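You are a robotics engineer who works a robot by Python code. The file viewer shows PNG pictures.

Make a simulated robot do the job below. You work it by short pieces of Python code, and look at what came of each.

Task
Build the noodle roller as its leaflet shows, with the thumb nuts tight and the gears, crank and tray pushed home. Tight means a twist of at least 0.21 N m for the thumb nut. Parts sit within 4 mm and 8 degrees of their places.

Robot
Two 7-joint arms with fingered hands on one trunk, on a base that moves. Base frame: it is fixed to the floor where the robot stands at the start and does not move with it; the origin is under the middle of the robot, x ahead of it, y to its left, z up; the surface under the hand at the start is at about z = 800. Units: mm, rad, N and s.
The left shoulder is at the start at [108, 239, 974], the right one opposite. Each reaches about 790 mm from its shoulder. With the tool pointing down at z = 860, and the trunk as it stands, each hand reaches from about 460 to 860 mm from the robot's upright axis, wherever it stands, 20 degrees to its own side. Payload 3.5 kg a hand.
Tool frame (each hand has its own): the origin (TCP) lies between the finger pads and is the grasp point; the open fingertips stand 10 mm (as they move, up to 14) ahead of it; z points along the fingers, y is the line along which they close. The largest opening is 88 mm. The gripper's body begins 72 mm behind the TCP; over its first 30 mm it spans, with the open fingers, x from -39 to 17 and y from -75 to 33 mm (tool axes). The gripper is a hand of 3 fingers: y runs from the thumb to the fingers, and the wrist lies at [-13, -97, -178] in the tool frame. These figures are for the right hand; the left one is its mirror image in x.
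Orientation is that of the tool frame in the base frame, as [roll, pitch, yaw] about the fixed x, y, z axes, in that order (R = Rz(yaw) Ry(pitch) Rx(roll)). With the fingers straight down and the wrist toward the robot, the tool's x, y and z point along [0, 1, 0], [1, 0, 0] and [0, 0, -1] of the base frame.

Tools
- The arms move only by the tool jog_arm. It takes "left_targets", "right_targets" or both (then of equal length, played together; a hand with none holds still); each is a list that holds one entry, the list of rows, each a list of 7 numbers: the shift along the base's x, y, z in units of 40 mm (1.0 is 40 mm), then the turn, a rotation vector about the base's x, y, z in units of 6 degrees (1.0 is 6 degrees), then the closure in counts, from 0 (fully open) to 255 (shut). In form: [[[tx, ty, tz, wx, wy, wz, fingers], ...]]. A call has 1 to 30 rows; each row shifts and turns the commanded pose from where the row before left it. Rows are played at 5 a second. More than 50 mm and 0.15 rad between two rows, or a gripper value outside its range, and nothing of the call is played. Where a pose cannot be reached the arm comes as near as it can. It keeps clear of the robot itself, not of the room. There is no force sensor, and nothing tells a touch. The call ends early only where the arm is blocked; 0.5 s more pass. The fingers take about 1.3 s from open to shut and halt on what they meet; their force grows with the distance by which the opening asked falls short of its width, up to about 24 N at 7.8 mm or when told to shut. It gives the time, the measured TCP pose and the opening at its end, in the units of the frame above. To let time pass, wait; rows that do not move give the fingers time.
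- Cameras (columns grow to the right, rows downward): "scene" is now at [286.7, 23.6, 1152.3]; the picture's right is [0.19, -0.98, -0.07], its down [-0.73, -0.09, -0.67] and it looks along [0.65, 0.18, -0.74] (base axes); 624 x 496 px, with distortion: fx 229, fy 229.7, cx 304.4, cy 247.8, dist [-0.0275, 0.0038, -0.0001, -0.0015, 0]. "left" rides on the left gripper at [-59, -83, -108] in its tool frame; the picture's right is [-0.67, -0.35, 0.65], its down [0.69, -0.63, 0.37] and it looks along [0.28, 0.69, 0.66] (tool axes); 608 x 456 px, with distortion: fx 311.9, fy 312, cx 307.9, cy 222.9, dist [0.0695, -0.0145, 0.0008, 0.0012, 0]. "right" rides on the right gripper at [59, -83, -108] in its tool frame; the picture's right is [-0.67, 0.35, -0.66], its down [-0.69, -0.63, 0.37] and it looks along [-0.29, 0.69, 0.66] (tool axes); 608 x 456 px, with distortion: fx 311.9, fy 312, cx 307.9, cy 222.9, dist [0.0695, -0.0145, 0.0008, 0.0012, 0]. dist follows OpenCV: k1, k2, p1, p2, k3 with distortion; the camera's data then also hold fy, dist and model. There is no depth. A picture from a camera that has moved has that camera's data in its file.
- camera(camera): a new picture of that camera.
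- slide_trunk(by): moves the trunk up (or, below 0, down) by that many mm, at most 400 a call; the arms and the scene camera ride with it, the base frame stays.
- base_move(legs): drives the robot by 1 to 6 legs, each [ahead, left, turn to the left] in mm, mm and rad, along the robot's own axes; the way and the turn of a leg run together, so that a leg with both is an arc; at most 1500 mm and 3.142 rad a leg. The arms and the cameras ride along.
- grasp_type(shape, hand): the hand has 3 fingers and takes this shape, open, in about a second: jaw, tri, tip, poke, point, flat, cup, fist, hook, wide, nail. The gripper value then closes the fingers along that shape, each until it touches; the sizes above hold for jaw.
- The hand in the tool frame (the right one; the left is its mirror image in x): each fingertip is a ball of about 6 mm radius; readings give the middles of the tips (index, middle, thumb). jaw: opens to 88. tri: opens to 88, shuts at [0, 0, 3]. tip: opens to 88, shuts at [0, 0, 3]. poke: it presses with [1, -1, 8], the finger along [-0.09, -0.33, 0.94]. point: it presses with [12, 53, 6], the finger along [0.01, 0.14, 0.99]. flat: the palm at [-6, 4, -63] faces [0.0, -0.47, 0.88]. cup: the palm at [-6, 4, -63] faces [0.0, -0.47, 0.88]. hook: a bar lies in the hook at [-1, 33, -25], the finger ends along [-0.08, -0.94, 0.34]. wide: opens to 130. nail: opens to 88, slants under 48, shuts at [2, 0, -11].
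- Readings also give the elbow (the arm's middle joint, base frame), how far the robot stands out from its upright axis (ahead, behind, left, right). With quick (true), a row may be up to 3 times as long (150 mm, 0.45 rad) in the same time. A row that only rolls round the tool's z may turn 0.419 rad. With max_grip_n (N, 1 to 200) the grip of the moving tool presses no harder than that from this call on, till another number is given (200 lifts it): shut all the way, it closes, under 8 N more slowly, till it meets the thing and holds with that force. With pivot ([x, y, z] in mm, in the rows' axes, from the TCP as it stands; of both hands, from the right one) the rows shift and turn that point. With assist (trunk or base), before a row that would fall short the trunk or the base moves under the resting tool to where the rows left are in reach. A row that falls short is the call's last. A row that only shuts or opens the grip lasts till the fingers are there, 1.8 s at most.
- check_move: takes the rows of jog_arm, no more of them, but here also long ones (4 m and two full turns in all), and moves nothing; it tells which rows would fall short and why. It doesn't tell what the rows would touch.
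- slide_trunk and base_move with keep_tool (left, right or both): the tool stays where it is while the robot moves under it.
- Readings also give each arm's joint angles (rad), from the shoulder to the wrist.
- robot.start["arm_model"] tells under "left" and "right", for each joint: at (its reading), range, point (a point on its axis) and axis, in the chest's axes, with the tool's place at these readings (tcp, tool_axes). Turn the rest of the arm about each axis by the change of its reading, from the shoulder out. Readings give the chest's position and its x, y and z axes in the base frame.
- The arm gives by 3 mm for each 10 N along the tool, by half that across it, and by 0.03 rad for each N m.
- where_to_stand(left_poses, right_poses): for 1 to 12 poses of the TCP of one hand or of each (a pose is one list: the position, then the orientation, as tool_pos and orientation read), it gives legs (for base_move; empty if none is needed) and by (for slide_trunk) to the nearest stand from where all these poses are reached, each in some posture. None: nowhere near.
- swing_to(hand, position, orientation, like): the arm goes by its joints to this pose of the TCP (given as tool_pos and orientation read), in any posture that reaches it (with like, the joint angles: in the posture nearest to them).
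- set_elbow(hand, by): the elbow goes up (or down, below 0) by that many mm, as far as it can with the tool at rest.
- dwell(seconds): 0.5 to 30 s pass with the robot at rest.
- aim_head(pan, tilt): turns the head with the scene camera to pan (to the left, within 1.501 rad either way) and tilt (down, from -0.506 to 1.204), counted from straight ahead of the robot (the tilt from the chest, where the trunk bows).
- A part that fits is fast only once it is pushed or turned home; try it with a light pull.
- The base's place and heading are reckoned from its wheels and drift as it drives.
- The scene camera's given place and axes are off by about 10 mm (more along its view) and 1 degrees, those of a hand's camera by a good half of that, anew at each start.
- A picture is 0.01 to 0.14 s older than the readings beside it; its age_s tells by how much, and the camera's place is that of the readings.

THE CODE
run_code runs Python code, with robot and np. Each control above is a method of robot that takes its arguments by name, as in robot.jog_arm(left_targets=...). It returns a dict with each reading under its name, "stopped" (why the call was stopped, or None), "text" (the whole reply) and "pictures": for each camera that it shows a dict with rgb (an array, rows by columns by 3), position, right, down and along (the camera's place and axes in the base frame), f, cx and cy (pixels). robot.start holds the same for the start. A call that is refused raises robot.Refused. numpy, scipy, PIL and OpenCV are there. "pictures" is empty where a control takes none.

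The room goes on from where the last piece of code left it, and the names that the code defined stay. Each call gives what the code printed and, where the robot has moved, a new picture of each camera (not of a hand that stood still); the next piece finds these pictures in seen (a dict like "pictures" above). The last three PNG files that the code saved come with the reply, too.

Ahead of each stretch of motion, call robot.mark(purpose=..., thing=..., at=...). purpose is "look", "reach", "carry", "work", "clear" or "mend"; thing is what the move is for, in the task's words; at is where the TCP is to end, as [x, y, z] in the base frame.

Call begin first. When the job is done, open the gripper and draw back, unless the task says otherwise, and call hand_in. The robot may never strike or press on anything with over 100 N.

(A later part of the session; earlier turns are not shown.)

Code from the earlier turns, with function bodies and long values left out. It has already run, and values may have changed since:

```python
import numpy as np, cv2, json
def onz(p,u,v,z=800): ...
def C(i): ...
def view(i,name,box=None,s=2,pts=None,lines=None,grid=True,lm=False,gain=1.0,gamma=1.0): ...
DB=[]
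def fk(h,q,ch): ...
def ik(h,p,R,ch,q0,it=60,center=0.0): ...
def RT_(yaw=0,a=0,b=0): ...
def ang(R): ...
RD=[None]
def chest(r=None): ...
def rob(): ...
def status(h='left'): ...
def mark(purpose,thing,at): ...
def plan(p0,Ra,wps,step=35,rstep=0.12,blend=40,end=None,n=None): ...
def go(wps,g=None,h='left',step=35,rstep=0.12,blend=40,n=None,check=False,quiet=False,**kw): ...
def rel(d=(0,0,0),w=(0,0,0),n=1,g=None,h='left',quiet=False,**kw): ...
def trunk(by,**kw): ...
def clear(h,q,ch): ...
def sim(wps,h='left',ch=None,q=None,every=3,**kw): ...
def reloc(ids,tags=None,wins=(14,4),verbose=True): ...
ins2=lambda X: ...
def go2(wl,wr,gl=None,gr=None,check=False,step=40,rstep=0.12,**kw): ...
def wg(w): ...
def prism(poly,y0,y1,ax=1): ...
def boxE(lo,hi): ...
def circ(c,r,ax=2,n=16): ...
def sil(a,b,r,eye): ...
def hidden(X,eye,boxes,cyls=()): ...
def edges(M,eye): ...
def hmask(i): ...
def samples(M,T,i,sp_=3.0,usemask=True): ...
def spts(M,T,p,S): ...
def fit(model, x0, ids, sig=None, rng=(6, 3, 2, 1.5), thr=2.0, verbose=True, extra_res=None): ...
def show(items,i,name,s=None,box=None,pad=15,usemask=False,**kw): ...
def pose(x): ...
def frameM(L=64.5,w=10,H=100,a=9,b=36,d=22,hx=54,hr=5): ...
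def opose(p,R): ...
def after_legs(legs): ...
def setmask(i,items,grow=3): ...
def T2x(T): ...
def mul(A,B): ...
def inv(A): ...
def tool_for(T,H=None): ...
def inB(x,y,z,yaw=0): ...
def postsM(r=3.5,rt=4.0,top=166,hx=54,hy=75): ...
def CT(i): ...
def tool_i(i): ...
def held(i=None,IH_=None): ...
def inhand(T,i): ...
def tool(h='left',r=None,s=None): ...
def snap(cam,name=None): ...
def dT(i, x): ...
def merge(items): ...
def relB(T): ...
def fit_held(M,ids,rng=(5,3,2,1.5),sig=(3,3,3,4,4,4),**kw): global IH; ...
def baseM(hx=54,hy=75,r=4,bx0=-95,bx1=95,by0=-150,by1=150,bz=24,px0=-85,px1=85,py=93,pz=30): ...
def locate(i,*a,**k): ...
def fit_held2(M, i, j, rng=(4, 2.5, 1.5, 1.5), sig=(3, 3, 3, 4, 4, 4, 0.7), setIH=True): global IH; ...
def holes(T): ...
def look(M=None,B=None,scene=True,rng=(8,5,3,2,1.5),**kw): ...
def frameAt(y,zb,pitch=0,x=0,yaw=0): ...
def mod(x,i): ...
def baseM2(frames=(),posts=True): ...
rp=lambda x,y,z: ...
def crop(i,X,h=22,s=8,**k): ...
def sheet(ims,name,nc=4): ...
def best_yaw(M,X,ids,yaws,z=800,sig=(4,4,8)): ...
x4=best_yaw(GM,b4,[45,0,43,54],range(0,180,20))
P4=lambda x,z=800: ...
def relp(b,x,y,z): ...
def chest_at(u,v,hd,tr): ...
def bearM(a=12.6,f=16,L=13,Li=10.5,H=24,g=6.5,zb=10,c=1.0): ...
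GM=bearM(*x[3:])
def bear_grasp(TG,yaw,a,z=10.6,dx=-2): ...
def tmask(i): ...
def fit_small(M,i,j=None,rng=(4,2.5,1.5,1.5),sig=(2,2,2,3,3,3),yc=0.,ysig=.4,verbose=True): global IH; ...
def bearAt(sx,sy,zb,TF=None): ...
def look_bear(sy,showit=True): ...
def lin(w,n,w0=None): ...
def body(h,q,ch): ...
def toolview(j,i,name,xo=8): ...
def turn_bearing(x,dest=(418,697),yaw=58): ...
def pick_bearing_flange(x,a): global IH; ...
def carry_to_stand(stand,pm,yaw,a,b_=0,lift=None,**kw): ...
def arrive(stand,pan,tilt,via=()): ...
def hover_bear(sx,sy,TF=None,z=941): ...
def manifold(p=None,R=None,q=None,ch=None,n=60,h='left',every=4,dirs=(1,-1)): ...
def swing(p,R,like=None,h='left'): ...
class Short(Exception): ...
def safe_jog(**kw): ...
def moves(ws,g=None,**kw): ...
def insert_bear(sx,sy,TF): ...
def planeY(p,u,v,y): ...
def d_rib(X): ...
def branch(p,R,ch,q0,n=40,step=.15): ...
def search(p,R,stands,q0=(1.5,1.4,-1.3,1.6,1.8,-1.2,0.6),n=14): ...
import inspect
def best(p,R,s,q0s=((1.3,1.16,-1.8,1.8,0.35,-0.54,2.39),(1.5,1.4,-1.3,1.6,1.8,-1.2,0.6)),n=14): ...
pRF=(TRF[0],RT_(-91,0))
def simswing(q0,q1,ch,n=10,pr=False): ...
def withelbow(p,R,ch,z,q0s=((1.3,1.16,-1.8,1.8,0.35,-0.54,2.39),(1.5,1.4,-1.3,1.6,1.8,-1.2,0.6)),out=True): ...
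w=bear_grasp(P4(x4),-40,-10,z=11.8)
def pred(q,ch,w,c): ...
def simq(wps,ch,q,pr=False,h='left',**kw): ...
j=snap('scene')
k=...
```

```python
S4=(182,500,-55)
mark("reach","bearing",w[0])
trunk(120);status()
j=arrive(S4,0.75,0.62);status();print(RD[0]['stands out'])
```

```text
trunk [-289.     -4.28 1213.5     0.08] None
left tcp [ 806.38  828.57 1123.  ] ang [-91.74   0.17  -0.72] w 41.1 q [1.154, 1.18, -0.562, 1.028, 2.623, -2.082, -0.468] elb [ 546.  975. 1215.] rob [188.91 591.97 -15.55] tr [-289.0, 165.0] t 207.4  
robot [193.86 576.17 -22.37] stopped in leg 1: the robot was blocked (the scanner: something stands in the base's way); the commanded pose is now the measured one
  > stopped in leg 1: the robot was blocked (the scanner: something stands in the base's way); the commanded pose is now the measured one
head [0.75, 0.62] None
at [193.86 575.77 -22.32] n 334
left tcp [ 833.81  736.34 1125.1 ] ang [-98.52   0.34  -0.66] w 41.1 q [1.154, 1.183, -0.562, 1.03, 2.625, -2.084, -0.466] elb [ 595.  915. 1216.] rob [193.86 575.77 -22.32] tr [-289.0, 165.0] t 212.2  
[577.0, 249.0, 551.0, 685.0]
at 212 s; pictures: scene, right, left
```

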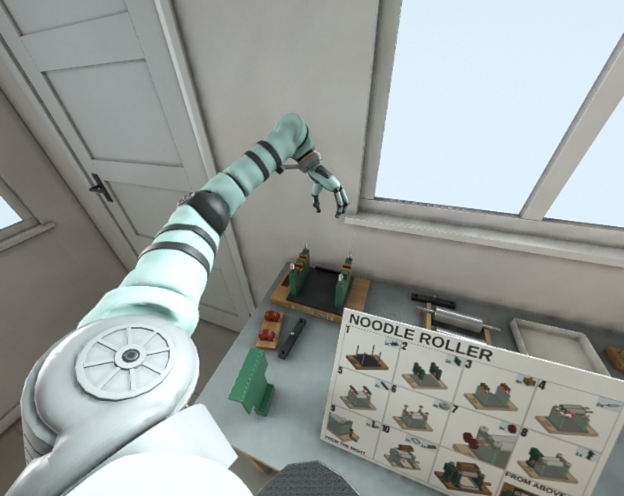

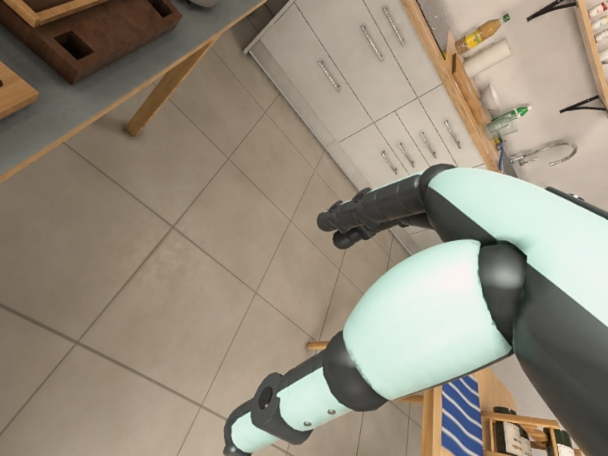

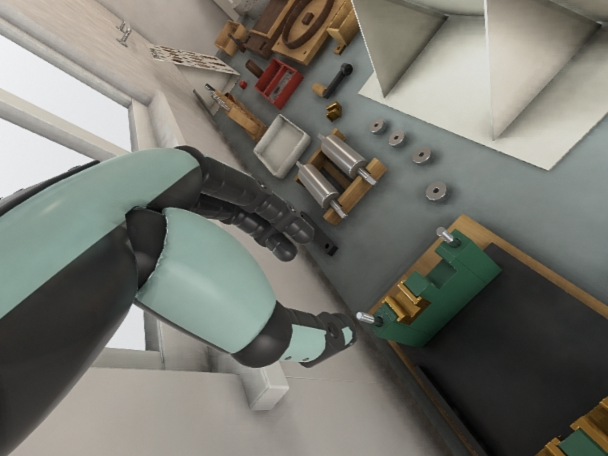

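```python
q1=np.array(RD[0]['left_joint angles'])
for S in [(168,490,-55,-289),(168,460,-52,-289),(160,470,-58,-289),(150,460,-58,-289)]:
    ch=chest_at(*S);print(S)
    a=withelbow(w[0]+[25,0,45],w[1],ch,1182);print(' ',a)
    print('  ',simswing(q1,a[0],ch))
    q2=simq([(w[0]+[3,0,15],w[1]),w],ch,a[0],step=8)
    q3=simq([(w[0]+[5,0,15],w[1]),(w[0]+[70,10,110],w[1])],ch,q2)
    wS=(pRF[0]+[0,0,80],RT_(-91,-10))
    o=[a for a in branch(*wS,ch,(0,1.3,0.3,1.4,2.3,-1.9,-.6),20,.1) if a[2]>.2]
    if o:
        a=max(o,key=lambda a:min(a[3],50)+40*min(a[2],.5));print('  ',a,simswing(q3,a[0],ch));simq(pRF[:1]+(wS[1],),ch,a[0])
```

```text
(168, 490, -55, -289)
  (array([ 1.2 ,  1.1 , -1.61,  1.61,  0.87, -0.8 ,  1.87]), array([ 685.69,  532.27, 1184.11]), np.float64(0.9000703752843884), 40)
   {'leaf': 40, 'wall': 68, 'sill': 105, 'table': 88, 'guard': 283, 'rib': 72}
  err 0.1 margin 0.90 j4 {'leaf': 27, 'table': 43, 'rib': 35} end [ 1.1   1.01 -1.59  1.58  0.73 -0.83  1.98] elb [ 678.  523. 1150.]
  err 0.0 margin 0.89 j4 {'leaf': 27, 'table': 50, 'rib': 39} end [ 1.34  1.24 -1.65  1.61  1.12 -0.74  1.62] elb [ 691.  552. 1231.]
   (array([-0.3 ,  1.08,  0.92,  1.29,  2.55, -2.36, -0.25]), array([ 574.58,  804.78, 1097.24]), np.float64(0.3131720575505561), 83) {'leaf': 3, 'wall': 66, 'sill': 53, 'table': 141, 'guard': 107, 'rib': 108}
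  err 0.0 margin 0.33 j5 {'leaf': 66, 'sill': 66, 'guard': 59} end [-0.17  0.91  0.9   1.21  2.32 -2.35 -0.4 ] elb [ 567.  777. 1048.]
(168, 460, -52, -289)
  (array([ 1.16,  1.11, -1.56,  1.66,  0.85, -0.81,  1.83]), array([ 682.79,  535.38, 1179.42]), np.float64(0.8560997488511723), 40)
   {'leaf': 40, 'wall': 61, 'sill': 96, 'table': 88, 'guard': 291, 'rib': 72}
  err 0.1 margin 0.86 j4 {'leaf': 26, 'table': 43, 'rib': 35} end [ 1.07  1.02 -1.55  1.62  0.71 -0.84  1.94] elb [ 675.  527. 1145.]
  err 0.0 margin 0.85 j4 {'leaf': 27, 'table': 50, 'rib': 39} end [ 1.31  1.24 -1.61  1.65  1.11 -0.74  1.58] elb [ 687.  554. 1227.]
   (array([-0.24,  1.12,  0.87,  1.21,  2.57, -2.4 , -0.28]), array([ 571.6 ,  786.09, 1103.75]), np.float64(0.2881462468590792), 81) {'leaf': 5, 'wall': 62, 'sill': 49, 'table': 148, 'guard': 111, 'rib': 104}
  err 0.0 margin 0.31 j5 {'leaf': 52, 'sill': 66, 'guard': 68} end [-0.12  0.95  0.86  1.13  2.33 -2.4  -0.44] elb [ 566.  758. 1056.]
(160, 470, -58, -289)
  (array([ 1.07,  1.24, -1.5 ,  1.7 ,  0.83, -0.81,  1.86]), array([ 685.99,  532.67, 1183.46]), np.float64(0.8094910569280851), 40)
   {'leaf': 40, 'wall': 84, 'sill': 111, 'table': 88, 'guard': 298, 'rib': 72}
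  err 0.1 margin 0.81 j4 {'leaf': 27, 'table': 43, 'rib': 35} end [ 0.98  1.14 -1.48  1.67  0.68 -0.84  1.98] elb [ 679.  523. 1149.]
  err 0.0 margin 0.80 j4 {'leaf': 28, 'table': 50, 'rib': 39} end [ 1.21  1.38 -1.54  1.69  1.09 -0.74  1.6 ] elb [ 689.  553. 1230.]
   (array([-0.42,  1.09,  1.  ,  1.2 ,  2.59, -2.36, -0.34]), array([ 569.64,  783.97, 1112.02]), np.float64(0.27424245945022596), 82) {'leaf': 5, 'wall': 61, 'sill': 48, 'table': 142, 'guard': 119, 'rib': 101}
  err 0.0 margin 0.29 j5 {'leaf': 52, 'sill': 66} end [-0.27  0.95  0.96  1.11  2.35 -2.34 -0.5 ] elb [ 565.  758. 1064.]
(150, 460, -58, -289)
  (array([ 1.02,  1.26, -1.44,  1.7 ,  0.84, -0.79,  1.8 ]), array([ 676.17,  535.1 , 1180.32]), np.float64(0.8134252821678376), 38)
   {'leaf': 38, 'wall': 94, 'sill': 116, 'table': 88, 'guard': 300, 'rib': 72}
  err 0.0 margin 0.81 j4 {'leaf': 23, 'table': 43, 'rib': 35} end [ 0.92  1.17 -1.42  1.67  0.68 -0.82  1.92] elb [ 669.  527. 1146.]
  err 0.0 margin 0.81 j4 {'leaf': 25, 'table': 50, 'rib': 39} end [ 1.16  1.4  -1.48  1.68  1.11 -0.73  1.54] elb [ 679.  553. 1226.]
   (array([-0.36,  1.11,  1.02,  1.1 ,  2.59, -2.46, -0.32]), array([ 569.86,  763.86, 1111.71]), np.float64(0.2718108635102694), 69) {'leaf': 5, 'wall': 58, 'sill': 47, 'table': 153, 'guard': 120, 'rib': 92}
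  err 0.0 margin 0.29 j5 {'leaf': 35, 'sill': 66} end [-0.2   0.96  1.01  1.01  2.32 -2.45 -0.49] elb [ 567.  735. 1065.]
at 212 s; pictures: none, as the robot has not moved
```

```python
j=arrive((168,490,-55),None,None,via=[(172,550,-30)]);status();print(RD[0]['stands out'])
i=snap('left');reloc([i,j],wins=(14,5),verbose=True)
```

```text
robot [168.49 485.2  -54.64] None
at [167.8  484.02 -54.65] n 545
left tcp [ 794.31  277.69 1124.  ] ang [-131.18    0.34   -0.61] w 41.1 q [1.154, 1.183, -0.562, 1.03, 2.625, -2.084, -0.466] elb [ 689.  556. 1218.] rob [167.8  484.02 -54.65] tr [-289.0, 165.0] t 215.0  
[578.0, 248.0, 550.0, 686.0]
105 25 [ 0.24 -0.46]; 104 582 [-0.01 -0.01]; 105 26 [-0.08 -0.03]; 104 572 [-0.01 -0.  ]; BA 835 pts 10754 obs median 0.07
scene [3.46 1.13 5.96] [0.82 0.59 0.05] sd [0.43 0.55 0.64] [0.04 0.05 0.05]
left [0.57 1.99 1.77] [-0.66  0.26 -0.28] sd [0.61 0.41 0.64] [0.06 0.04 0.05]
right [-0.72 -5.67 11.68] [-0.13  0.46 -0.07] sd [0.61 0.6  0.68] [0.07 0.06 0.07]
stand 15 [ 2.44 -4.01] 0.42 sd [0.87 0.89]
105 105 left 22 0.29 [-0.02  0.07 -0.06] [-0.01 -0.05  0.05]
104 104 scene 546 0.08 [ 0.11  0.01 -0.22] [ 0.05 -0.03  0.04]
at 215 s; pictures: scene, right, left
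```

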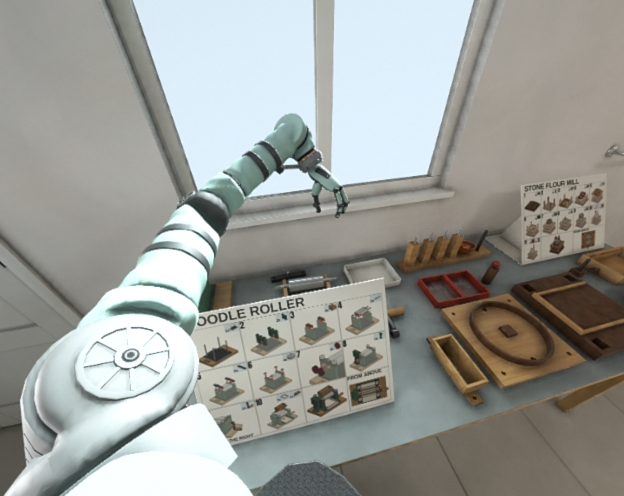

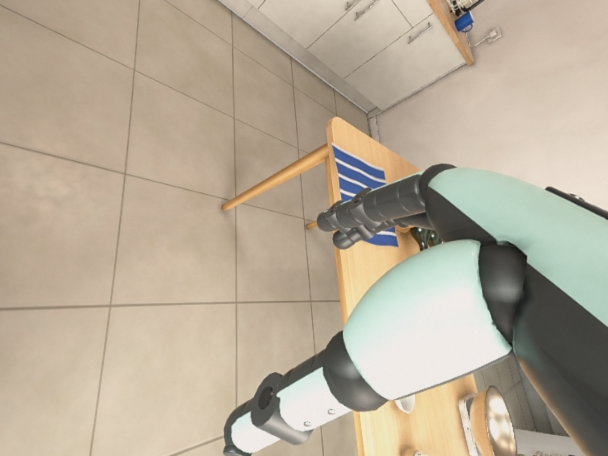

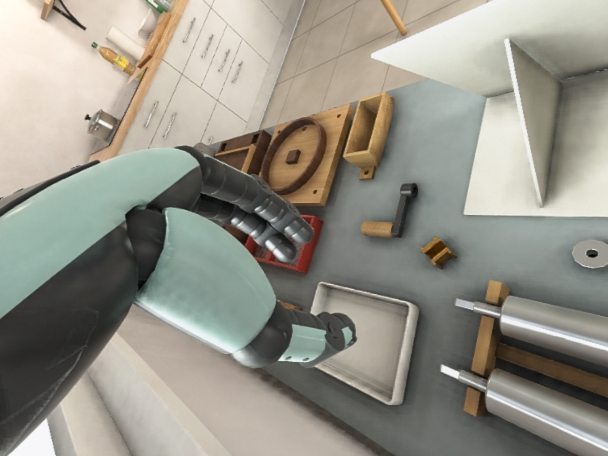

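```python
iA=i
x4b=fit(lambda x,k:(GM,P4(x)),x4,[iA],sig=[4,4,6],rng=(4,3,2,1.5));show([(GM,P4(x4b))],iA,'a.png',s=8,pad=25)
w=bear_grasp(P4(x4b),-40,-10,z=11.8);print(w[0],ang(w[1]))
ch=chest();q1=np.array(RD[0]['left_joint angles']);print(ch[0],chest_at(*rob(),-289)[0],fk('left',q1,ch)[0],tool()[0])
a=withelbow(w[0]+[25,0,45],w[1],ch,1182);print(a);print(simswing(q1,a[0],ch,pr=True));qh=a[0]
for uv in [(371,55),(510,38),(541,205),(464,214)]: print(uv,onz(C(iA),*uv,1066) if uv[0]==371 else onz(C(iA),*uv,802))
```

```text
fit [691.54 194.75  48.81] n [77] med 0.20 sd [0.21 0.22 0.88]
[690.23 193.24 811.8 ] [-41.19 -10.     0.  ]
[ 162.98  490.09 1213.2 ] [ 165.51  487.57 1213.5 ] [ 792.24  280.45 1127.14] [ 794.61  277.48 1124.32]
(array([ 1.17,  1.1 , -1.57,  1.6 ,  0.88, -0.79,  1.81]), array([ 682.66,  534.67, 1179.48]), np.float64(0.9104889783764929), 41)
   [ 792.  280. 1127.] [-131.    0.   -1.] [ 688.  556. 1216.] {'leaf': 96, 'wall': 70, 'sill': 177, 'table': 359, 'guard': 284, 'rib': 156}
   [ 791.  274. 1095.] [-116.   -5.    8.] [ 688.  552. 1212.] {'leaf': 93, 'wall': 86, 'sill': 152, 'table': 326, 'guard': 284, 'rib': 152}
   [ 792.  267. 1064.] [-101.   -6.   16.] [ 687.  549. 1209.] {'leaf': 91, 'wall': 103, 'sill': 131, 'table': 292, 'guard': 284, 'rib': 149}
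   [ 793.  259. 1034.] [-87.  -3.  20.] [ 687.  546. 1205.] {'leaf': 88, 'wall': 122, 'sill': 115, 'table': 260, 'guard': 284, 'rib': 145}
   [ 795.  251. 1004.] [-75.   2.  21.] [ 686.  544. 1201.] {'leaf': 85, 'wall': 138, 'sill': 107, 'table': 230, 'guard': 284, 'rib': 141}
   [795. 241. 976.] [-64.   5.  19.] [ 686.  542. 1197.] {'leaf': 82, 'wall': 140, 'sill': 105, 'table': 204, 'guard': 284, 'rib': 138}
   [792. 229. 950.] [-55.   7.  14.] [ 685.  540. 1194.] {'leaf': 80, 'wall': 144, 'sill': 109, 'table': 179, 'guard': 284, 'rib': 134}
   [785. 218. 925.] [-49.   6.   9.] [ 684.  538. 1190.] {'leaf': 77, 'wall': 152, 'sill': 122, 'table': 157, 'guard': 283, 'rib': 131}
   [770. 206. 902.] [-44.   3.   4.] [ 684.  537. 1186.] {'leaf': 75, 'wall': 167, 'sill': 143, 'table': 134, 'guard': 283, 'rib': 116}
   [747. 197. 879.] [-42.  -3.   1.] [ 683.  536. 1183.] {'leaf': 58, 'wall': 188, 'sill': 171, 'table': 111, 'guard': 283, 'rib': 97}
   [715. 193. 857.] [-41. -10.   0.] [ 683.  535. 1179.] {'leaf': 41, 'wall': 216, 'sill': 206, 'table': 88, 'guard': 283, 'rib': 73}
{'leaf': 41, 'wall': 70, 'sill': 105, 'table': 88, 'guard': 283, 'rib': 73}
(371, 55) [ 592.5   217.51 1066.  ]
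(510, 38) [339.87 231.15 802.  ]
(541, 205) [618.49 297.87 802.  ]
(464, 214) [630.76 215.67 802.  ]
at 215 s; pictures: a.png
```

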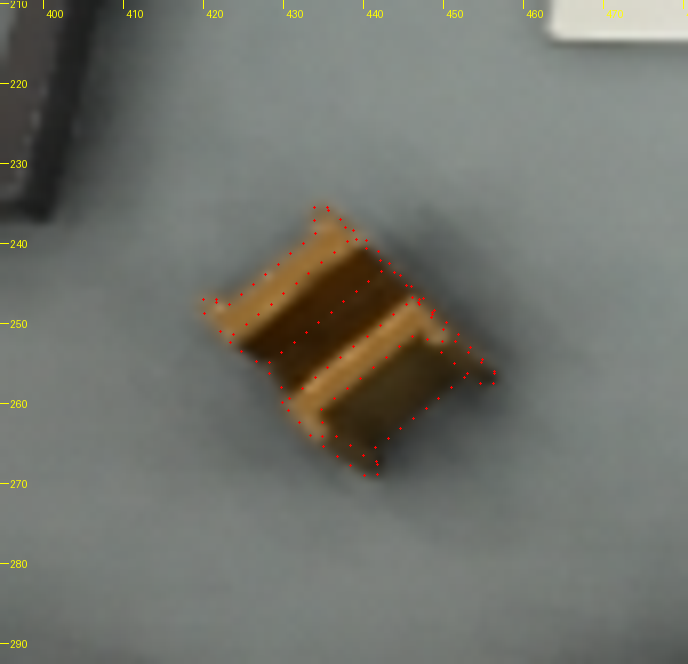

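```python
mark("reach","bearing",w[0])
swing(w[0]+[25,0,45],w[1],like=qh)
i=snap('left');x4c=fit(lambda x,k:(GM,P4(x)),x4b,[i],sig=[4,4,6],rng=(6,4,3,2,1.5));show([(GM,P4(x4c))],i,'a.png',s=6,pad=25)
print(clear('left',np.array(RD[0]['left_joint angles']),chest()))
```

```text
left tcp [715.2 192.8 856.2] ang [-41.22 -10.08   0.15] w 41.2 q [1.147, 1.108, -1.525, 1.614, 0.89, -0.815, 1.792] elb [ 684.  541. 1175.] rob [167.99 484.08 -54.64] tr [-289.0, 165.0] t 217.9  
fit [689.99 195.75  49.11] n [207] med 0.34 sd [0.06 0.05 0.21]
{'leaf': 38, 'wall': 218, 'sill': 207, 'table': 91, 'guard': 281, 'rib': 72}
at 218 s; pictures: scene, left, a.png
```

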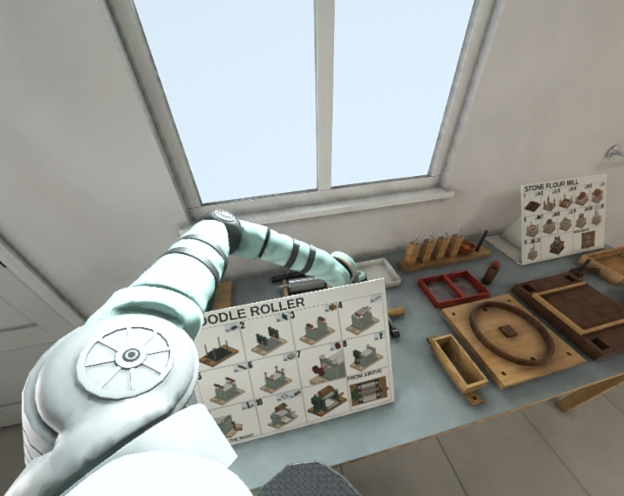

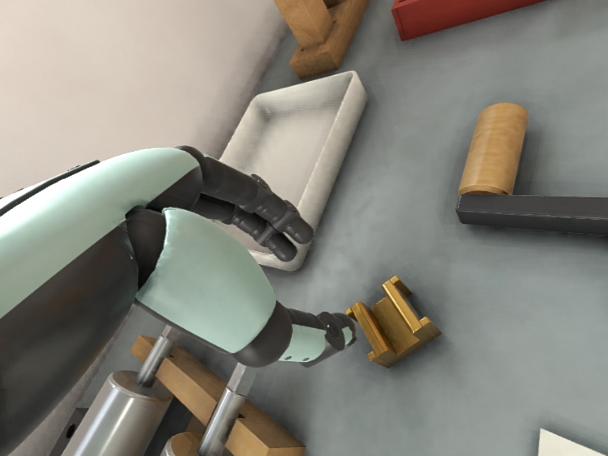

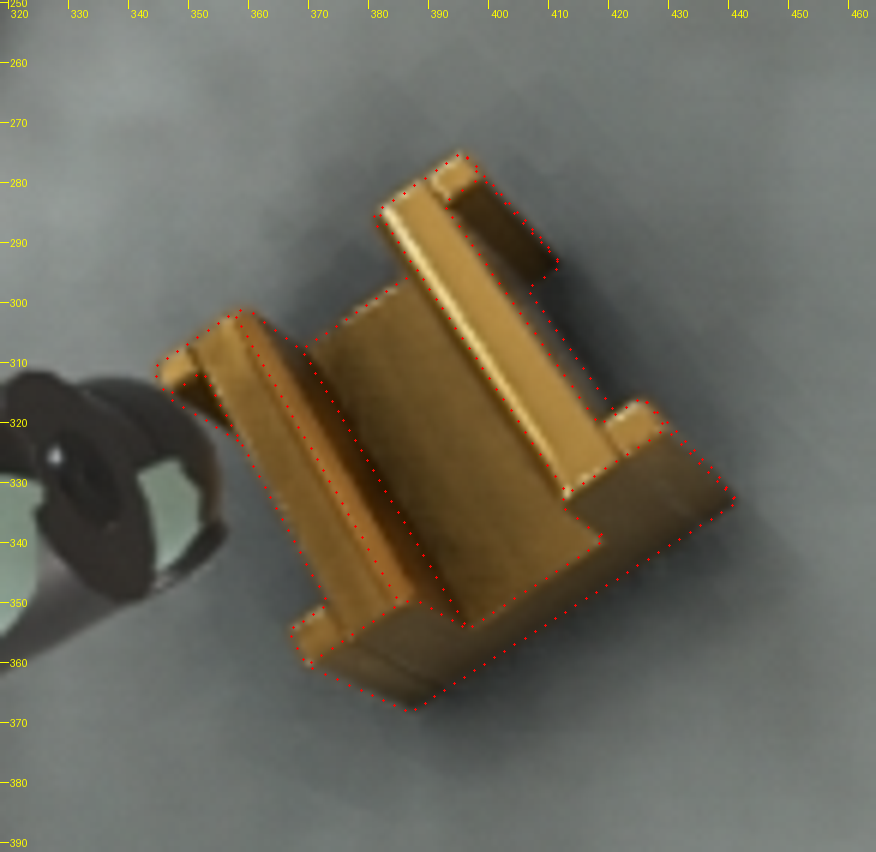

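```python
iB4=i;TG=P4(x4c);w=bear_grasp(TG,-40,-10,z=12.0,dx=-1.5)
go([(w[0]+[1,0,28],w[1]),(w[0]+[0,0,6],w[1]),w],step=13,blend=8,g=wg(48))
i=snap('left');IH=inhand(TG,i);ms=DB[i].get('mask');DB[i]['mask']=tmask(i)
x=fit(lambda x,k:(GM,P4(x)),x4c,[i],sig=[2,2,2],rng=(4,3,2,1.5));IH=inhand(P4(x),i);print(IH[0],RD[0]['left_fingertips'],clear('left',np.array(RD[0]['left_joint angles']),chest()))
show([(GM,P4(x))],i,'a.png',s=5,pad=40)
```

```text
left tcp [689.96 194.13 813.  ] ang [-41.28  -9.85  -0.21] w 46.0 q [1.042, 1.025, -1.496, 1.593, 0.735, -0.85, 1.906] elb [ 678.  534. 1142.] rob [167.99 484.08 -54.64] tr [-289.0, 165.0] t 219.5  
fit [691.98 196.28  49.33] n [157] med 0.33 sd [0.08 0.06 0.24]
[ 3.13 -0.71 11.91] [[-5.0, 29.6, 3.5], [9.0, 28.8, 3.6], [0.3, -30.1, 1.8]] {'leaf': 24, 'wall': 243, 'sill': 227, 'table': 47, 'guard': 273, 'rib': 34}
at 219 s; pictures: scene, left, a.png
```

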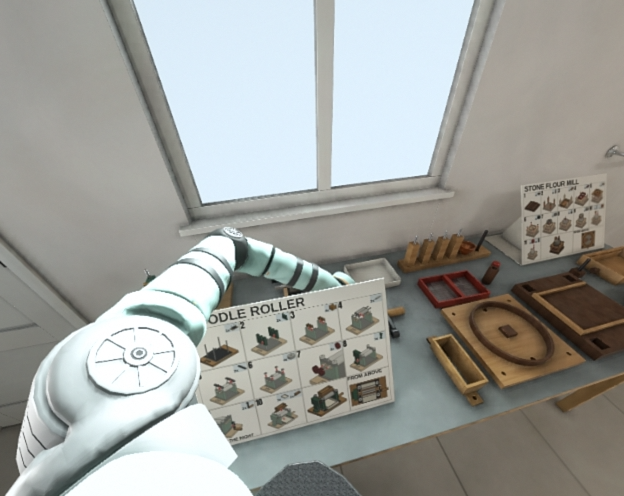

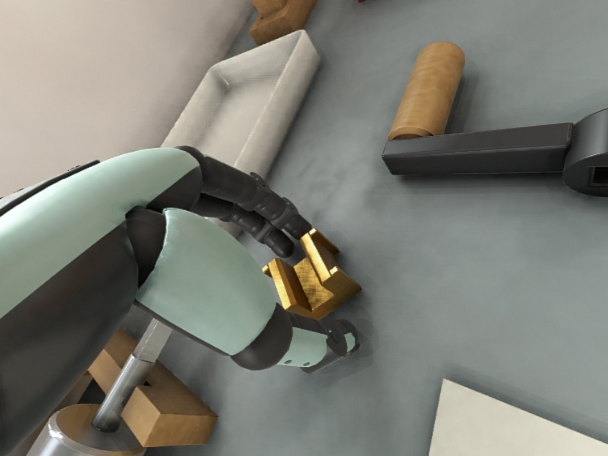

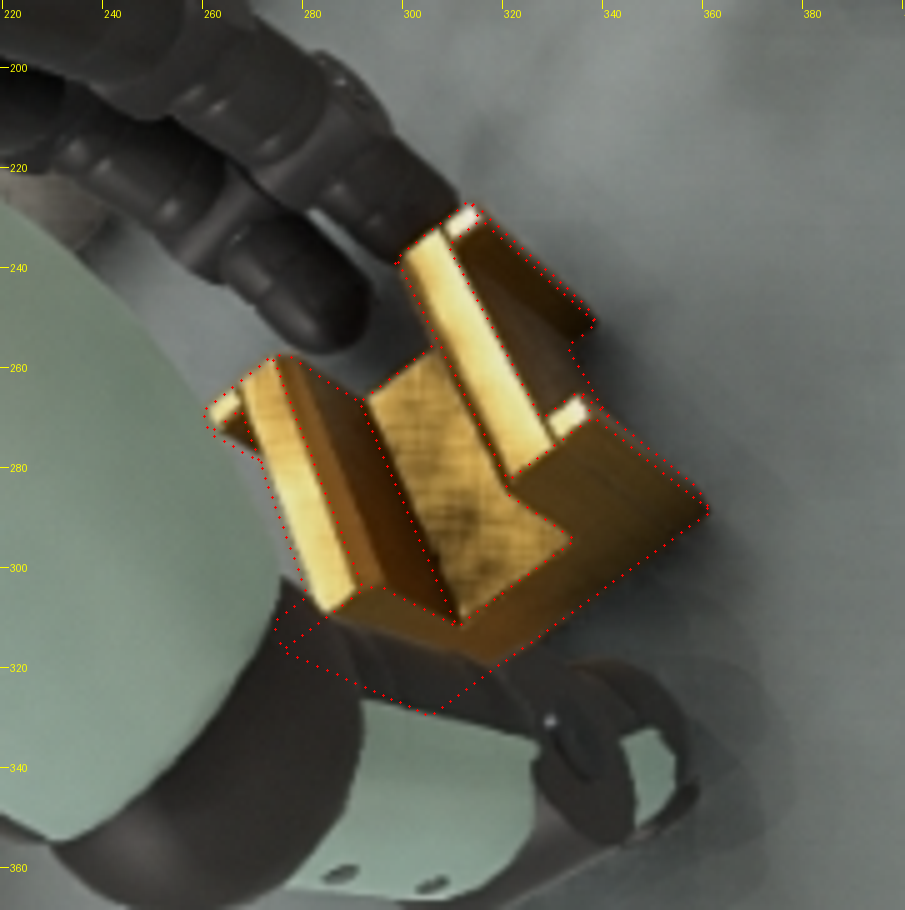

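```python
rel((0,0,-0.6),g=255,max_grip_n=8);print(RD[0]['left_fingertips'])
i=snap('left');fit_small(GM,i);print(T2x(held(i)));show([(GM,held(i))],i,'a.png',s=5,pad=40)
ch=chest();q2=np.array(RD[0]['left_joint angles']);p,R=tool()
up=[(p+[4,0,15],R),(p+[70,10,110],R)]
q3=simq(up,ch,q2)
wS=tool_for(bearAt(-1,-1,1000));print(wS[0],ang(wS[1]))
for via in [(np.array([800,420,1010.]),RT_(-60,-10)),(np.array([800,520,1010.]),RT_(-50,-10)),(np.array([800,620,1010.]),RT_(-50,-10))]:
    print(via[0]);q4=simq([via],ch,q3)
    for a in branch(*via,ch,q4,20,.15)[::3]: print('     ',a[0],a[1].round(),'%.2f'%a[2],a[3])
print('slot')
for a in branch(*wS,ch,(0,1.3,0.3,1.4,2.3,-1.9,-.6),30,.15)[::2]: print('     ',a[0],a[1].round(),'%.2f'%a[2],a[3])
```

```text
left tcp [689.69 194.8  811.8 ] ang [-41.1   -9.91  -0.26] w 22.3 q [1.04, 1.023, -1.494, 1.59, 0.731, -0.85, 1.906] elb [ 676.  537. 1139.] rob [167.99 484.08 -54.64] tr [-289.0, 165.0] t 221.0  
[[-5.2, 15.3, 4.3], [8.9, 15.8, 2.8], [-0.4, -20.0, 2.4]]
fit [-0.37  1.63  0.07 -0.51  0.78  0.43] n [130] med 0.41 sd [0.16 0.3  0.38 0.28 0.35 0.36]
IH [ 2.73 -2.33 11.9 ] ymid -2.22 in base [-127.93 -560.44  800.2    50.06    0.81    0.39]
[689.28 196.88 800.2   48.81   0.81   0.39]
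  err 0.1 margin 0.90 j4 {'leaf': 26, 'table': 53, 'rib': 39} end [ 1.27  1.23 -1.55  1.59  1.14 -0.76  1.54] elb [ 687.  559. 1220.]
[ 804.57  677.72 1012.21] [-91.33  -8.96  -0.59]
[ 800.  420. 1010.]
  err 0.0 margin 0.58 j5 {'leaf': 64} end [ 1.23  1.91 -1.59  1.8   2.28 -0.54 -0.06] elb [ 634.  733. 1306.]
      [ 1.23  1.91 -1.59  1.8   2.28 -0.54 -0.06] [ 634.  733. 1306.] 0.58 96
      [ 1.54  1.91 -1.91  1.8   2.27 -0.54 -0.07] [ 634.  732. 1308.] 0.59 96
      [ 1.85  1.91 -2.23  1.79  2.27 -0.53 -0.08] [ 633.  731. 1310.] 0.33 96
      [ 2.15  1.9  -2.55  1.77  2.28 -0.52 -0.1 ] [ 633.  729. 1313.] 0.02 96
      [ 1.02  1.91 -1.37  1.8   2.29 -0.55 -0.05] [ 634.  734. 1305.] 0.57 96
      [ 0.7   1.91 -1.05  1.79  2.3  -0.56 -0.04] [ 633.  735. 1303.] 0.57 96
      [ 0.39  1.9  -0.73  1.78  2.3  -0.57 -0.03] [ 633.  736. 1300.] 0.57 96
      [ 0.09  1.88 -0.4   1.76  2.27 -0.59 -0.  ] [ 633.  739. 1294.] 0.59 96
      [-0.14  1.8  -0.1   1.74  2.16 -0.69  0.11] [ 633.  750. 1272.] 0.70 96
      [-0.14  1.59  0.09  1.74  1.99 -0.93  0.27] [ 632.  763. 1218.] 0.77 96
[ 800.  520. 1010.]
  err 0.0 margin 0.40 j2 {'leaf': 64} end [ 1.32  2.16 -1.82  1.89  2.37 -0.48 -0.2 ] elb [ 583.  787. 1325.]
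      [ 1.32  2.16 -1.82  1.89  2.37 -0.48 -0.2 ] [ 583.  787. 1325.] 0.40 97
      [ 1.63  2.19 -2.06  1.88  2.22 -0.56 -0.07] [ 580.  798. 1306.] 0.37 97
      [ 1.95  2.25 -2.28  1.87  2.08 -0.68  0.06] [ 574.  809. 1279.] 0.29 97
      [ 2.26  2.37 -2.44  1.86  1.96 -0.87  0.17] [ 567.  817. 1236.] 0.13 97
      [ 2.54  2.53 -2.5   1.84  1.86 -1.14  0.27] [ 558.  815. 1178.] 0.03 97
      [ 1.12  2.16 -1.66  1.89  2.48 -0.43 -0.29] [ 585.  780. 1335.] 0.38 97
      [ 0.83  2.16 -1.43  1.89  2.68 -0.39 -0.46] [ 587.  769. 1348.] 0.18 97
[ 800.  620. 1010.]
  err 0.0 margin 0.21 j2 {'leaf': 64} end [ 1.52  2.36 -2.06  1.78  2.64 -0.68 -0.56] elb [ 537.  828. 1312.]
      [ 1.52  2.36 -2.06  1.78  2.64 -0.68 -0.56] [ 537.  828. 1312.] 0.21 97
      [ 1.8   2.43 -2.18  1.77  2.42 -0.81 -0.35] [ 527.  841. 1277.] 0.13 97
      [ 2.07  2.54 -2.25  1.76  2.22 -1.   -0.17] [ 518.  849. 1231.] 0.03 97
      [ 1.35  2.33 -1.97  1.79  2.8  -0.63 -0.7 ] [ 543.  817. 1329.] 0.06 97
slot
      [-0.55  1.26  0.79  1.28  2.64 -1.98 -0.54] [ 566.  832. 1159.] 0.22 88
      [-0.41  1.17  0.86  1.28  2.58 -2.16 -0.39] [ 569.  820. 1129.] 0.28 88
      [-0.29  1.1   0.93  1.29  2.57 -2.36 -0.24] [ 573.  804. 1103.] 0.29 88
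      [-0.19  1.04  0.99  1.29  2.6  -2.57 -0.07] [ 578.  787. 1084.] 0.26 76
      [-0.11  1.    1.04  1.3   2.68 -2.78  0.1 ] [ 583.  773. 1072.] 0.08 63
      [-0.55  1.26  0.79  1.28  2.64 -1.98 -0.54] [ 566.  832. 1159.] 0.22 88
      [-0.69  1.35  0.74  1.27  2.73 -1.81 -0.69] [ 566.  837. 1192.] 0.14 88
      [-0.85  1.44  0.7   1.26  2.84 -1.67 -0.83] [ 569.  836. 1225.] 0.02 88
at 221 s; pictures: scene, left, a.png
```

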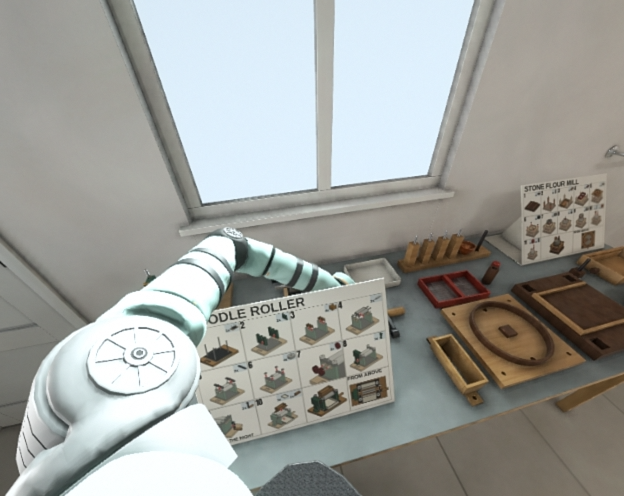

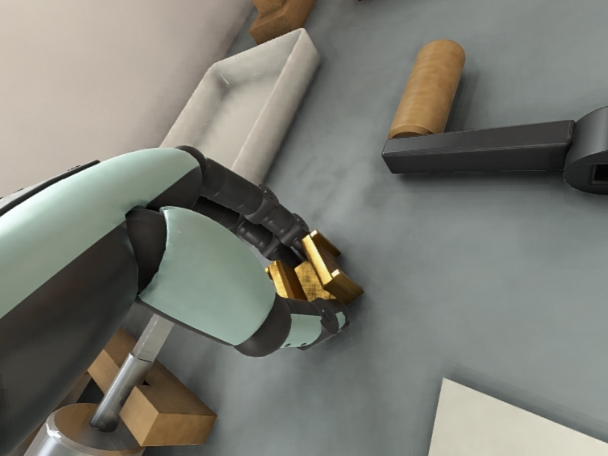

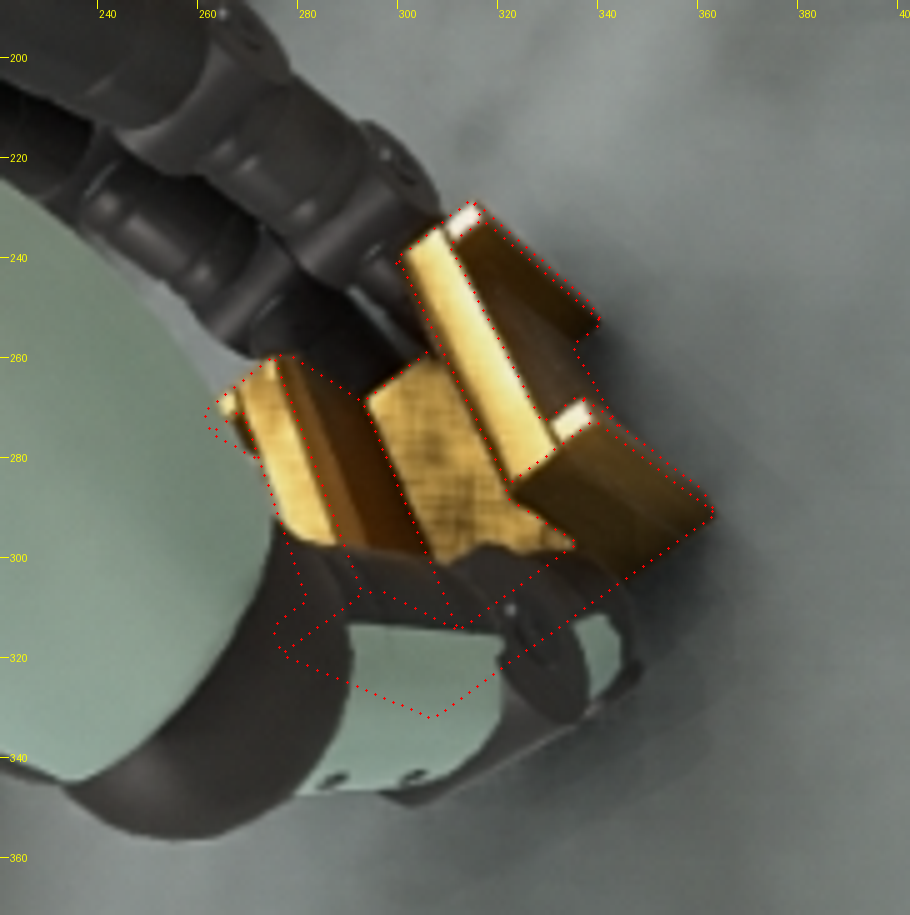

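```python
B=branch(*wS,ch,(0,1.3,0.3,1.4,2.3,-1.9,-.6),30,.15)
for via in [(np.array([780,260,960.]),RT_(-48,-10)),(np.array([790,340,990.]),RT_(-55,-10)),(np.array([800,420,1010.]),RT_(-60,-10))]:
    print(via[0]);q4=simq(up+[via],ch,q2)
    for qq in ([-0.55,1.26,0.79,1.28,2.64,-1.98,-0.54],[-0.41,1.17,0.86,1.28,2.58,-2.16,-0.39]):
        qq=ik('left',*wS,ch,qq)[0];print(simswing(q4,qq,ch,pr=via[0][1]==420 and qq[0]<-.5))
```

```text
[780. 260. 960.]
  err 0.1 margin 0.83 j4 {'leaf': 26, 'table': 53, 'rib': 39} end [ 1.31  1.45 -1.58  1.69  1.37 -0.62  1.14] elb [ 684.  614. 1255.]
{'leaf': 50, 'wall': 75, 'sill': 59, 'table': 150, 'guard': 157, 'rib': 130}
{'leaf': 38, 'wall': 71, 'sill': 60, 'table': 172, 'guard': 135, 'rib': 130}
[790. 340. 990.]
  err 0.0 margin 0.73 j4 {'leaf': 26, 'table': 53, 'rib': 39} end [ 1.29  1.7  -1.6   1.79  1.76 -0.52  0.57] elb [ 664.  682. 1285.]
{'leaf': 73, 'wall': 75, 'sill': 67, 'table': 194, 'guard': 164, 'rib': 169}
{'leaf': 61, 'wall': 72, 'sill': 72, 'table': 214, 'guard': 135, 'rib': 165}
[ 800.  420. 1010.]
  err 0.1 margin 0.58 j5 {'leaf': 26, 'table': 53, 'rib': 39} end [ 1.23  1.91 -1.59  1.8   2.28 -0.54 -0.06] elb [ 634.  733. 1306.]
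   [ 800.  420. 1010.] [-60. -10.  -0.] [ 634.  733. 1306.] {'leaf': 124, 'wall': 130, 'sill': 96, 'table': 241, 'guard': 282, 'rib': 189}
   [ 795.  406. 1008.] [-67.  -8.   3.] [ 644.  721. 1296.] {'leaf': 126, 'wall': 135, 'sill': 102, 'table': 239, 'guard': 279, 'rib': 195}
   [ 788.  396. 1005.] [-74.  -8.   5.] [ 652.  712. 1280.] {'leaf': 127, 'wall': 132, 'sill': 108, 'table': 236, 'guard': 275, 'rib': 196}
   [ 782.  393. 1002.] [-80.  -9.   6.] [ 658.  709. 1260.] {'leaf': 128, 'wall': 125, 'sill': 113, 'table': 232, 'guard': 268, 'rib': 191}
   [779. 398. 999.] [-85. -11.   6.] [ 659.  711. 1238.] {'leaf': 114, 'wall': 116, 'sill': 110, 'table': 229, 'guard': 255, 'rib': 186}
   [780. 413. 997.] [-89. -12.   5.] [ 656.  720. 1216.] {'leaf': 100, 'wall': 105, 'sill': 102, 'table': 226, 'guard': 239, 'rib': 187}
   [785. 440. 995.] [-92. -13.   3.] [ 648.  735. 1195.] {'leaf': 91, 'wall': 92, 'sill': 92, 'table': 225, 'guard': 220, 'rib': 187}
   [794. 480. 995.] [-94. -14.   2.] [ 635.  754. 1177.] {'leaf': 88, 'wall': 81, 'sill': 82, 'table': 224, 'guard': 201, 'rib': 195}
   [802. 534. 996.] [-94. -13.   0.] [ 617.  778. 1165.] {'leaf': 94, 'wall': 74, 'sill': 76, 'table': 226, 'guard': 182, 'rib': 208}
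   [ 807.  600. 1001.] [-93. -12.  -1.] [ 594.  804. 1158.] {'leaf': 109, 'wall': 75, 'sill': 77, 'table': 232, 'guard': 170, 'rib': 233}
   [ 805.  678. 1012.] [-91.  -9.  -1.] [ 566.  832. 1159.] {'leaf': 132, 'wall': 88, 'sill': 92, 'table': 244, 'guard': 165, 'rib': 266}
{'leaf': 88, 'wall': 74, 'sill': 76, 'table': 224, 'guard': 165, 'rib': 186}
{'leaf': 74, 'wall': 72, 'sill': 81, 'table': 241, 'guard': 135, 'rib': 181}
at 221 s; pictures: none, as the robot has not moved
```

```python
mark("carry","bearing",tool_for(bearAt(-1,-1,908.3))[0])
via=(np.array([785,320,985.]),RT_(-54,-10))
go(up+[via],step=28,blend=30)
iR1=snap('left')
qq=ik('left',*wS,chest(),[-0.5,1.23,0.81,1.28,2.62,-2.05,-0.5])[0];cl=simswing(np.array(RD[0]['left_joint angles']),qq,chest());print(qq,cl)
assert min(cl.values())>40
swing(*wS,like=qq)
i,TF=look_bear(-1)
view(iR1,'b.png',(0,0,608,456),1.6)
```

```text
left tcp [784.   319.58 982.5 ] ang [-54.    -9.91  -0.09] w 22.4 q [1.302, 1.658, -1.6, 1.805, 1.606, -0.536, 0.763] elb [ 673.  669. 1280.] rob [167.99 484.08 -54.64] tr [-289.0, 165.0] t 224.2  
[-0.5   1.22  0.81  1.28  2.61 -2.04 -0.49] {'leaf': 66, 'wall': 75, 'sill': 67, 'table': 193, 'guard': 154, 'rib': 156}
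left tcp [ 805.64  677.7  1012.2 ] ang [-91.24  -9.11  -0.55] w 21.6 q [-0.532, 1.229, 0.826, 1.302, 2.618, -2.018, -0.492] elb [ 567.  832. 1153.] rob [167.99 484.08 -54.64] tr [-289.0, 165.0] t 228.3  
fit [ -0.41 -75.06 132.15   0.36   0.08   0.06] n [267] med 0.25 sd [0.15 0.13 0.29 0.08 0.15 0.06]
fit [-0.17  0.17 -0.48  1.    0.58 -1.24] n [129] med 0.30 sd [0.14 0.27 0.39 0.27 0.33 0.37]
IH [ 2.64 -2.5  12.4 ] ymid -2.30 in base [ -23.58  -73.36 1001.36    1.02    0.82   -1.06]
in frame [-23.26   1.91  69.18   0.66   0.74  -1.11]
at 228 s; pictures: scene, left, a.png, b.png
```

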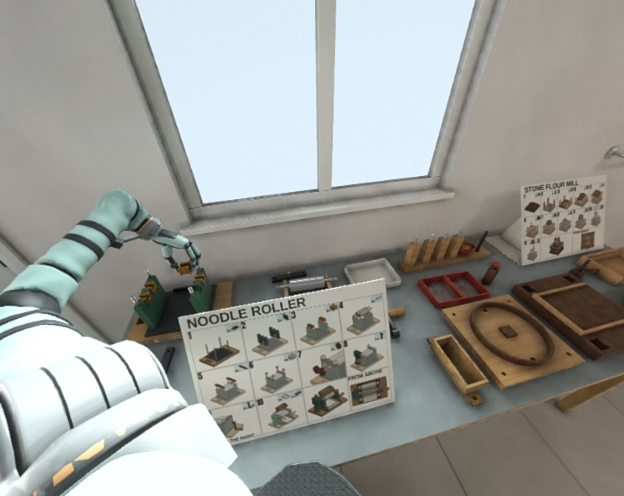

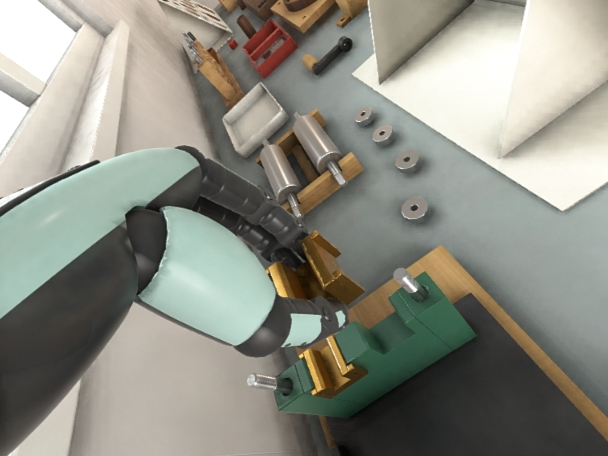

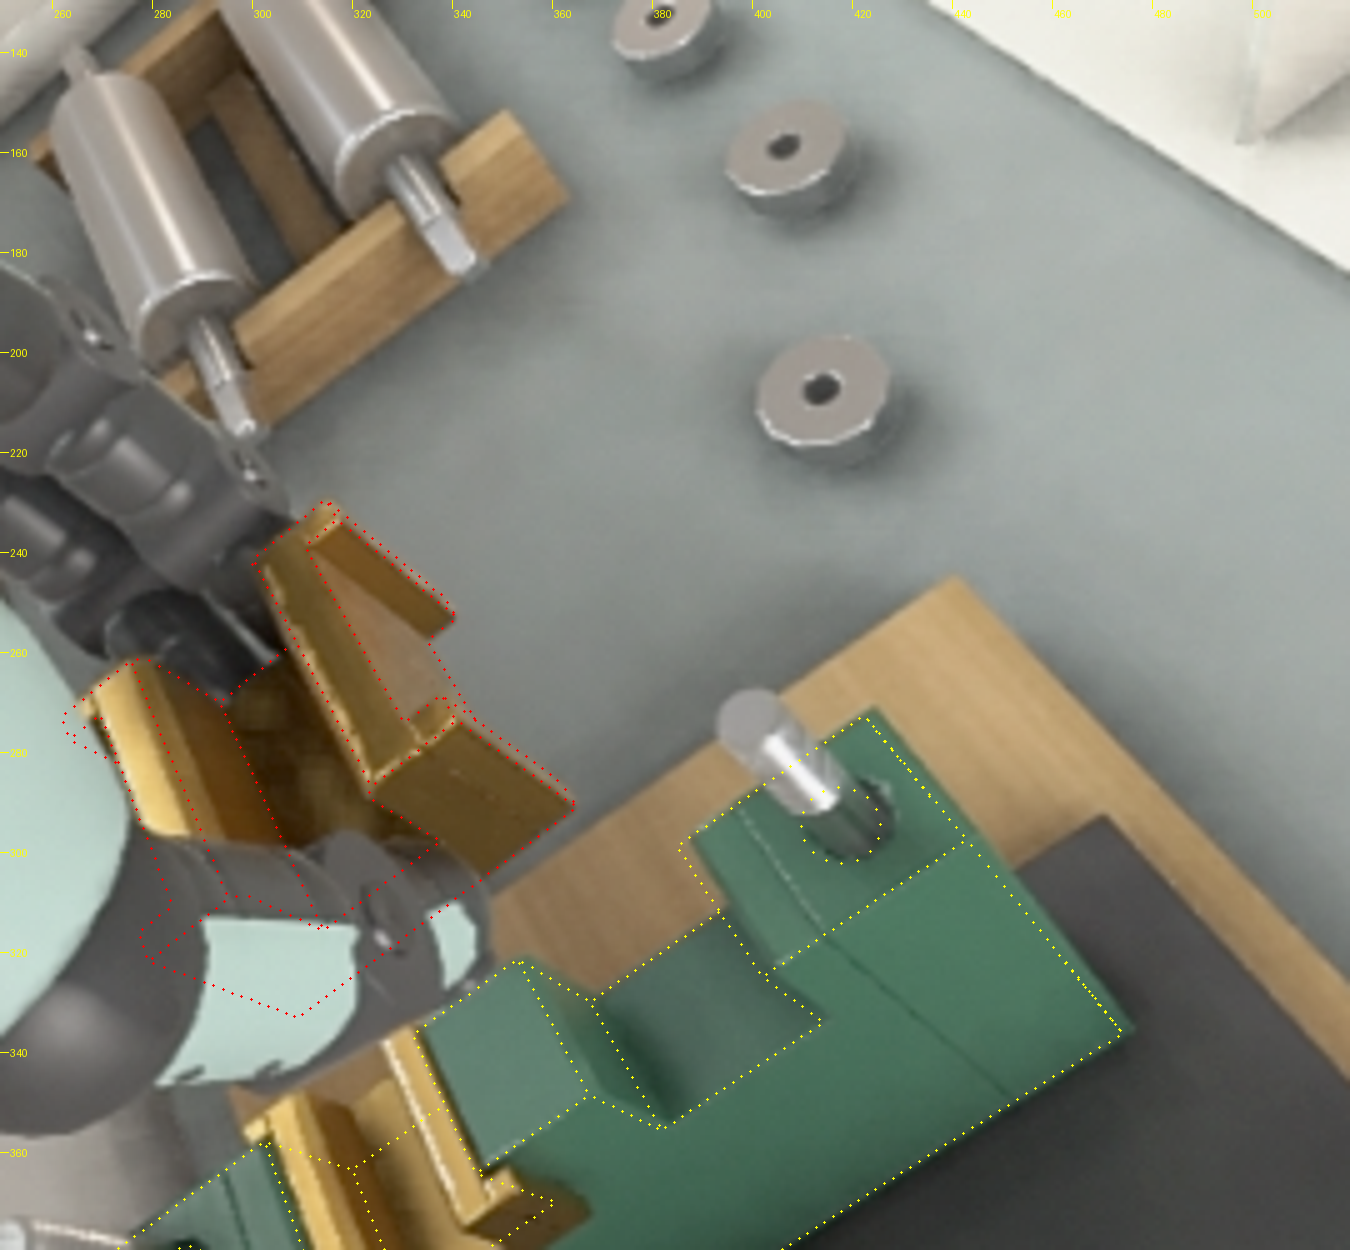

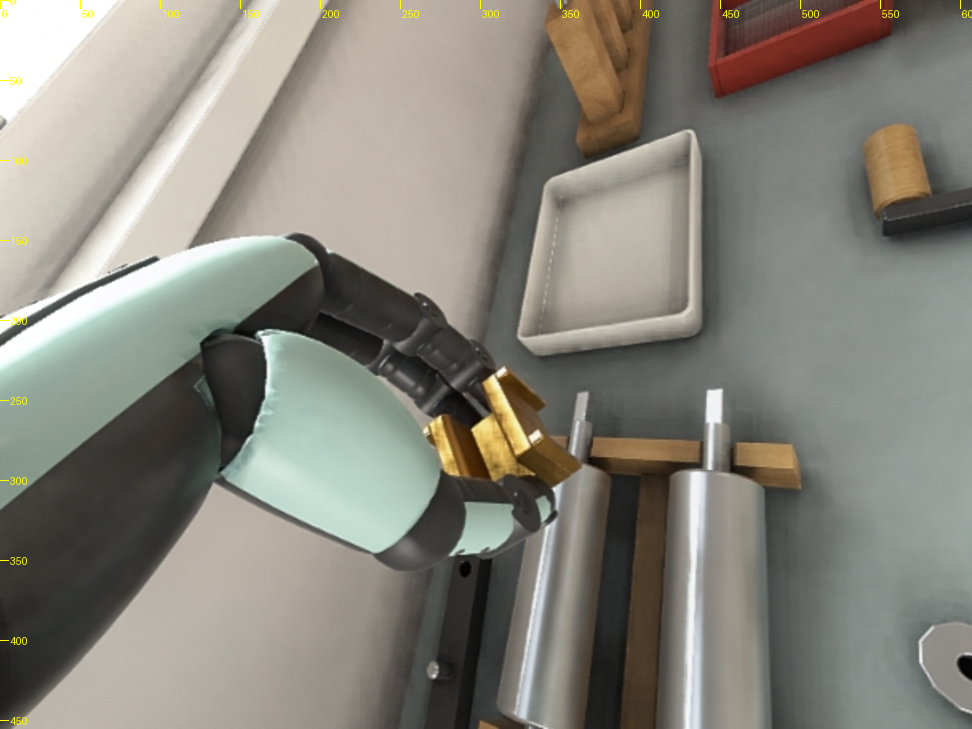

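```python
iR2=i
w=tool_for(bearAt(-1,-1,941,TF));simq([tool_for(bearAt(-1,-1,908,TF))],chest(),np.array(RD[0]['left_joint angles']))
p0,R0_=tool();moves(plan(p0,R0_,[(w[0]+[0,0,6],w[1])],step=20)+[w]);status()
i,TF=look_bear(-1)
```

```text
err 0.0 margin 0.26 j5 {'sill': 68} end [-0.36  1.08  0.66  1.23  2.39 -1.94 -0.66] elb [ 562.  814. 1098.]
left tcp [805.89 675.4  952.  ] ang [-91.75  -8.14   0.26] w 21.7 q [-0.431, 1.127, 0.723, 1.281, 2.461, -1.955, -0.602] elb [ 564.  822. 1112.] rob [167.99 484.08 -54.64] tr [-289.0, 165.0] t 229.8  
fit [ -0.01 -74.97 132.34  -0.02  -0.1    0.04] n [324] med 0.20 sd [0.06 0.09 0.15 0.06 0.08 0.05]
fit [ 0.06 -0.1  -0.13 -0.27 -0.04 -0.23] n [134] med 0.26 sd [0.14 0.27 0.38 0.27 0.32 0.34]
IH [ 2.72 -2.41 12.52] ymid -2.30 in base [-20.31 -76.72 938.05   0.09  -0.37  -0.56]
in frame [-20.28  -1.75   5.75   0.11  -0.27  -0.6 ]
at 230 s; pictures: scene, left, a.png
```

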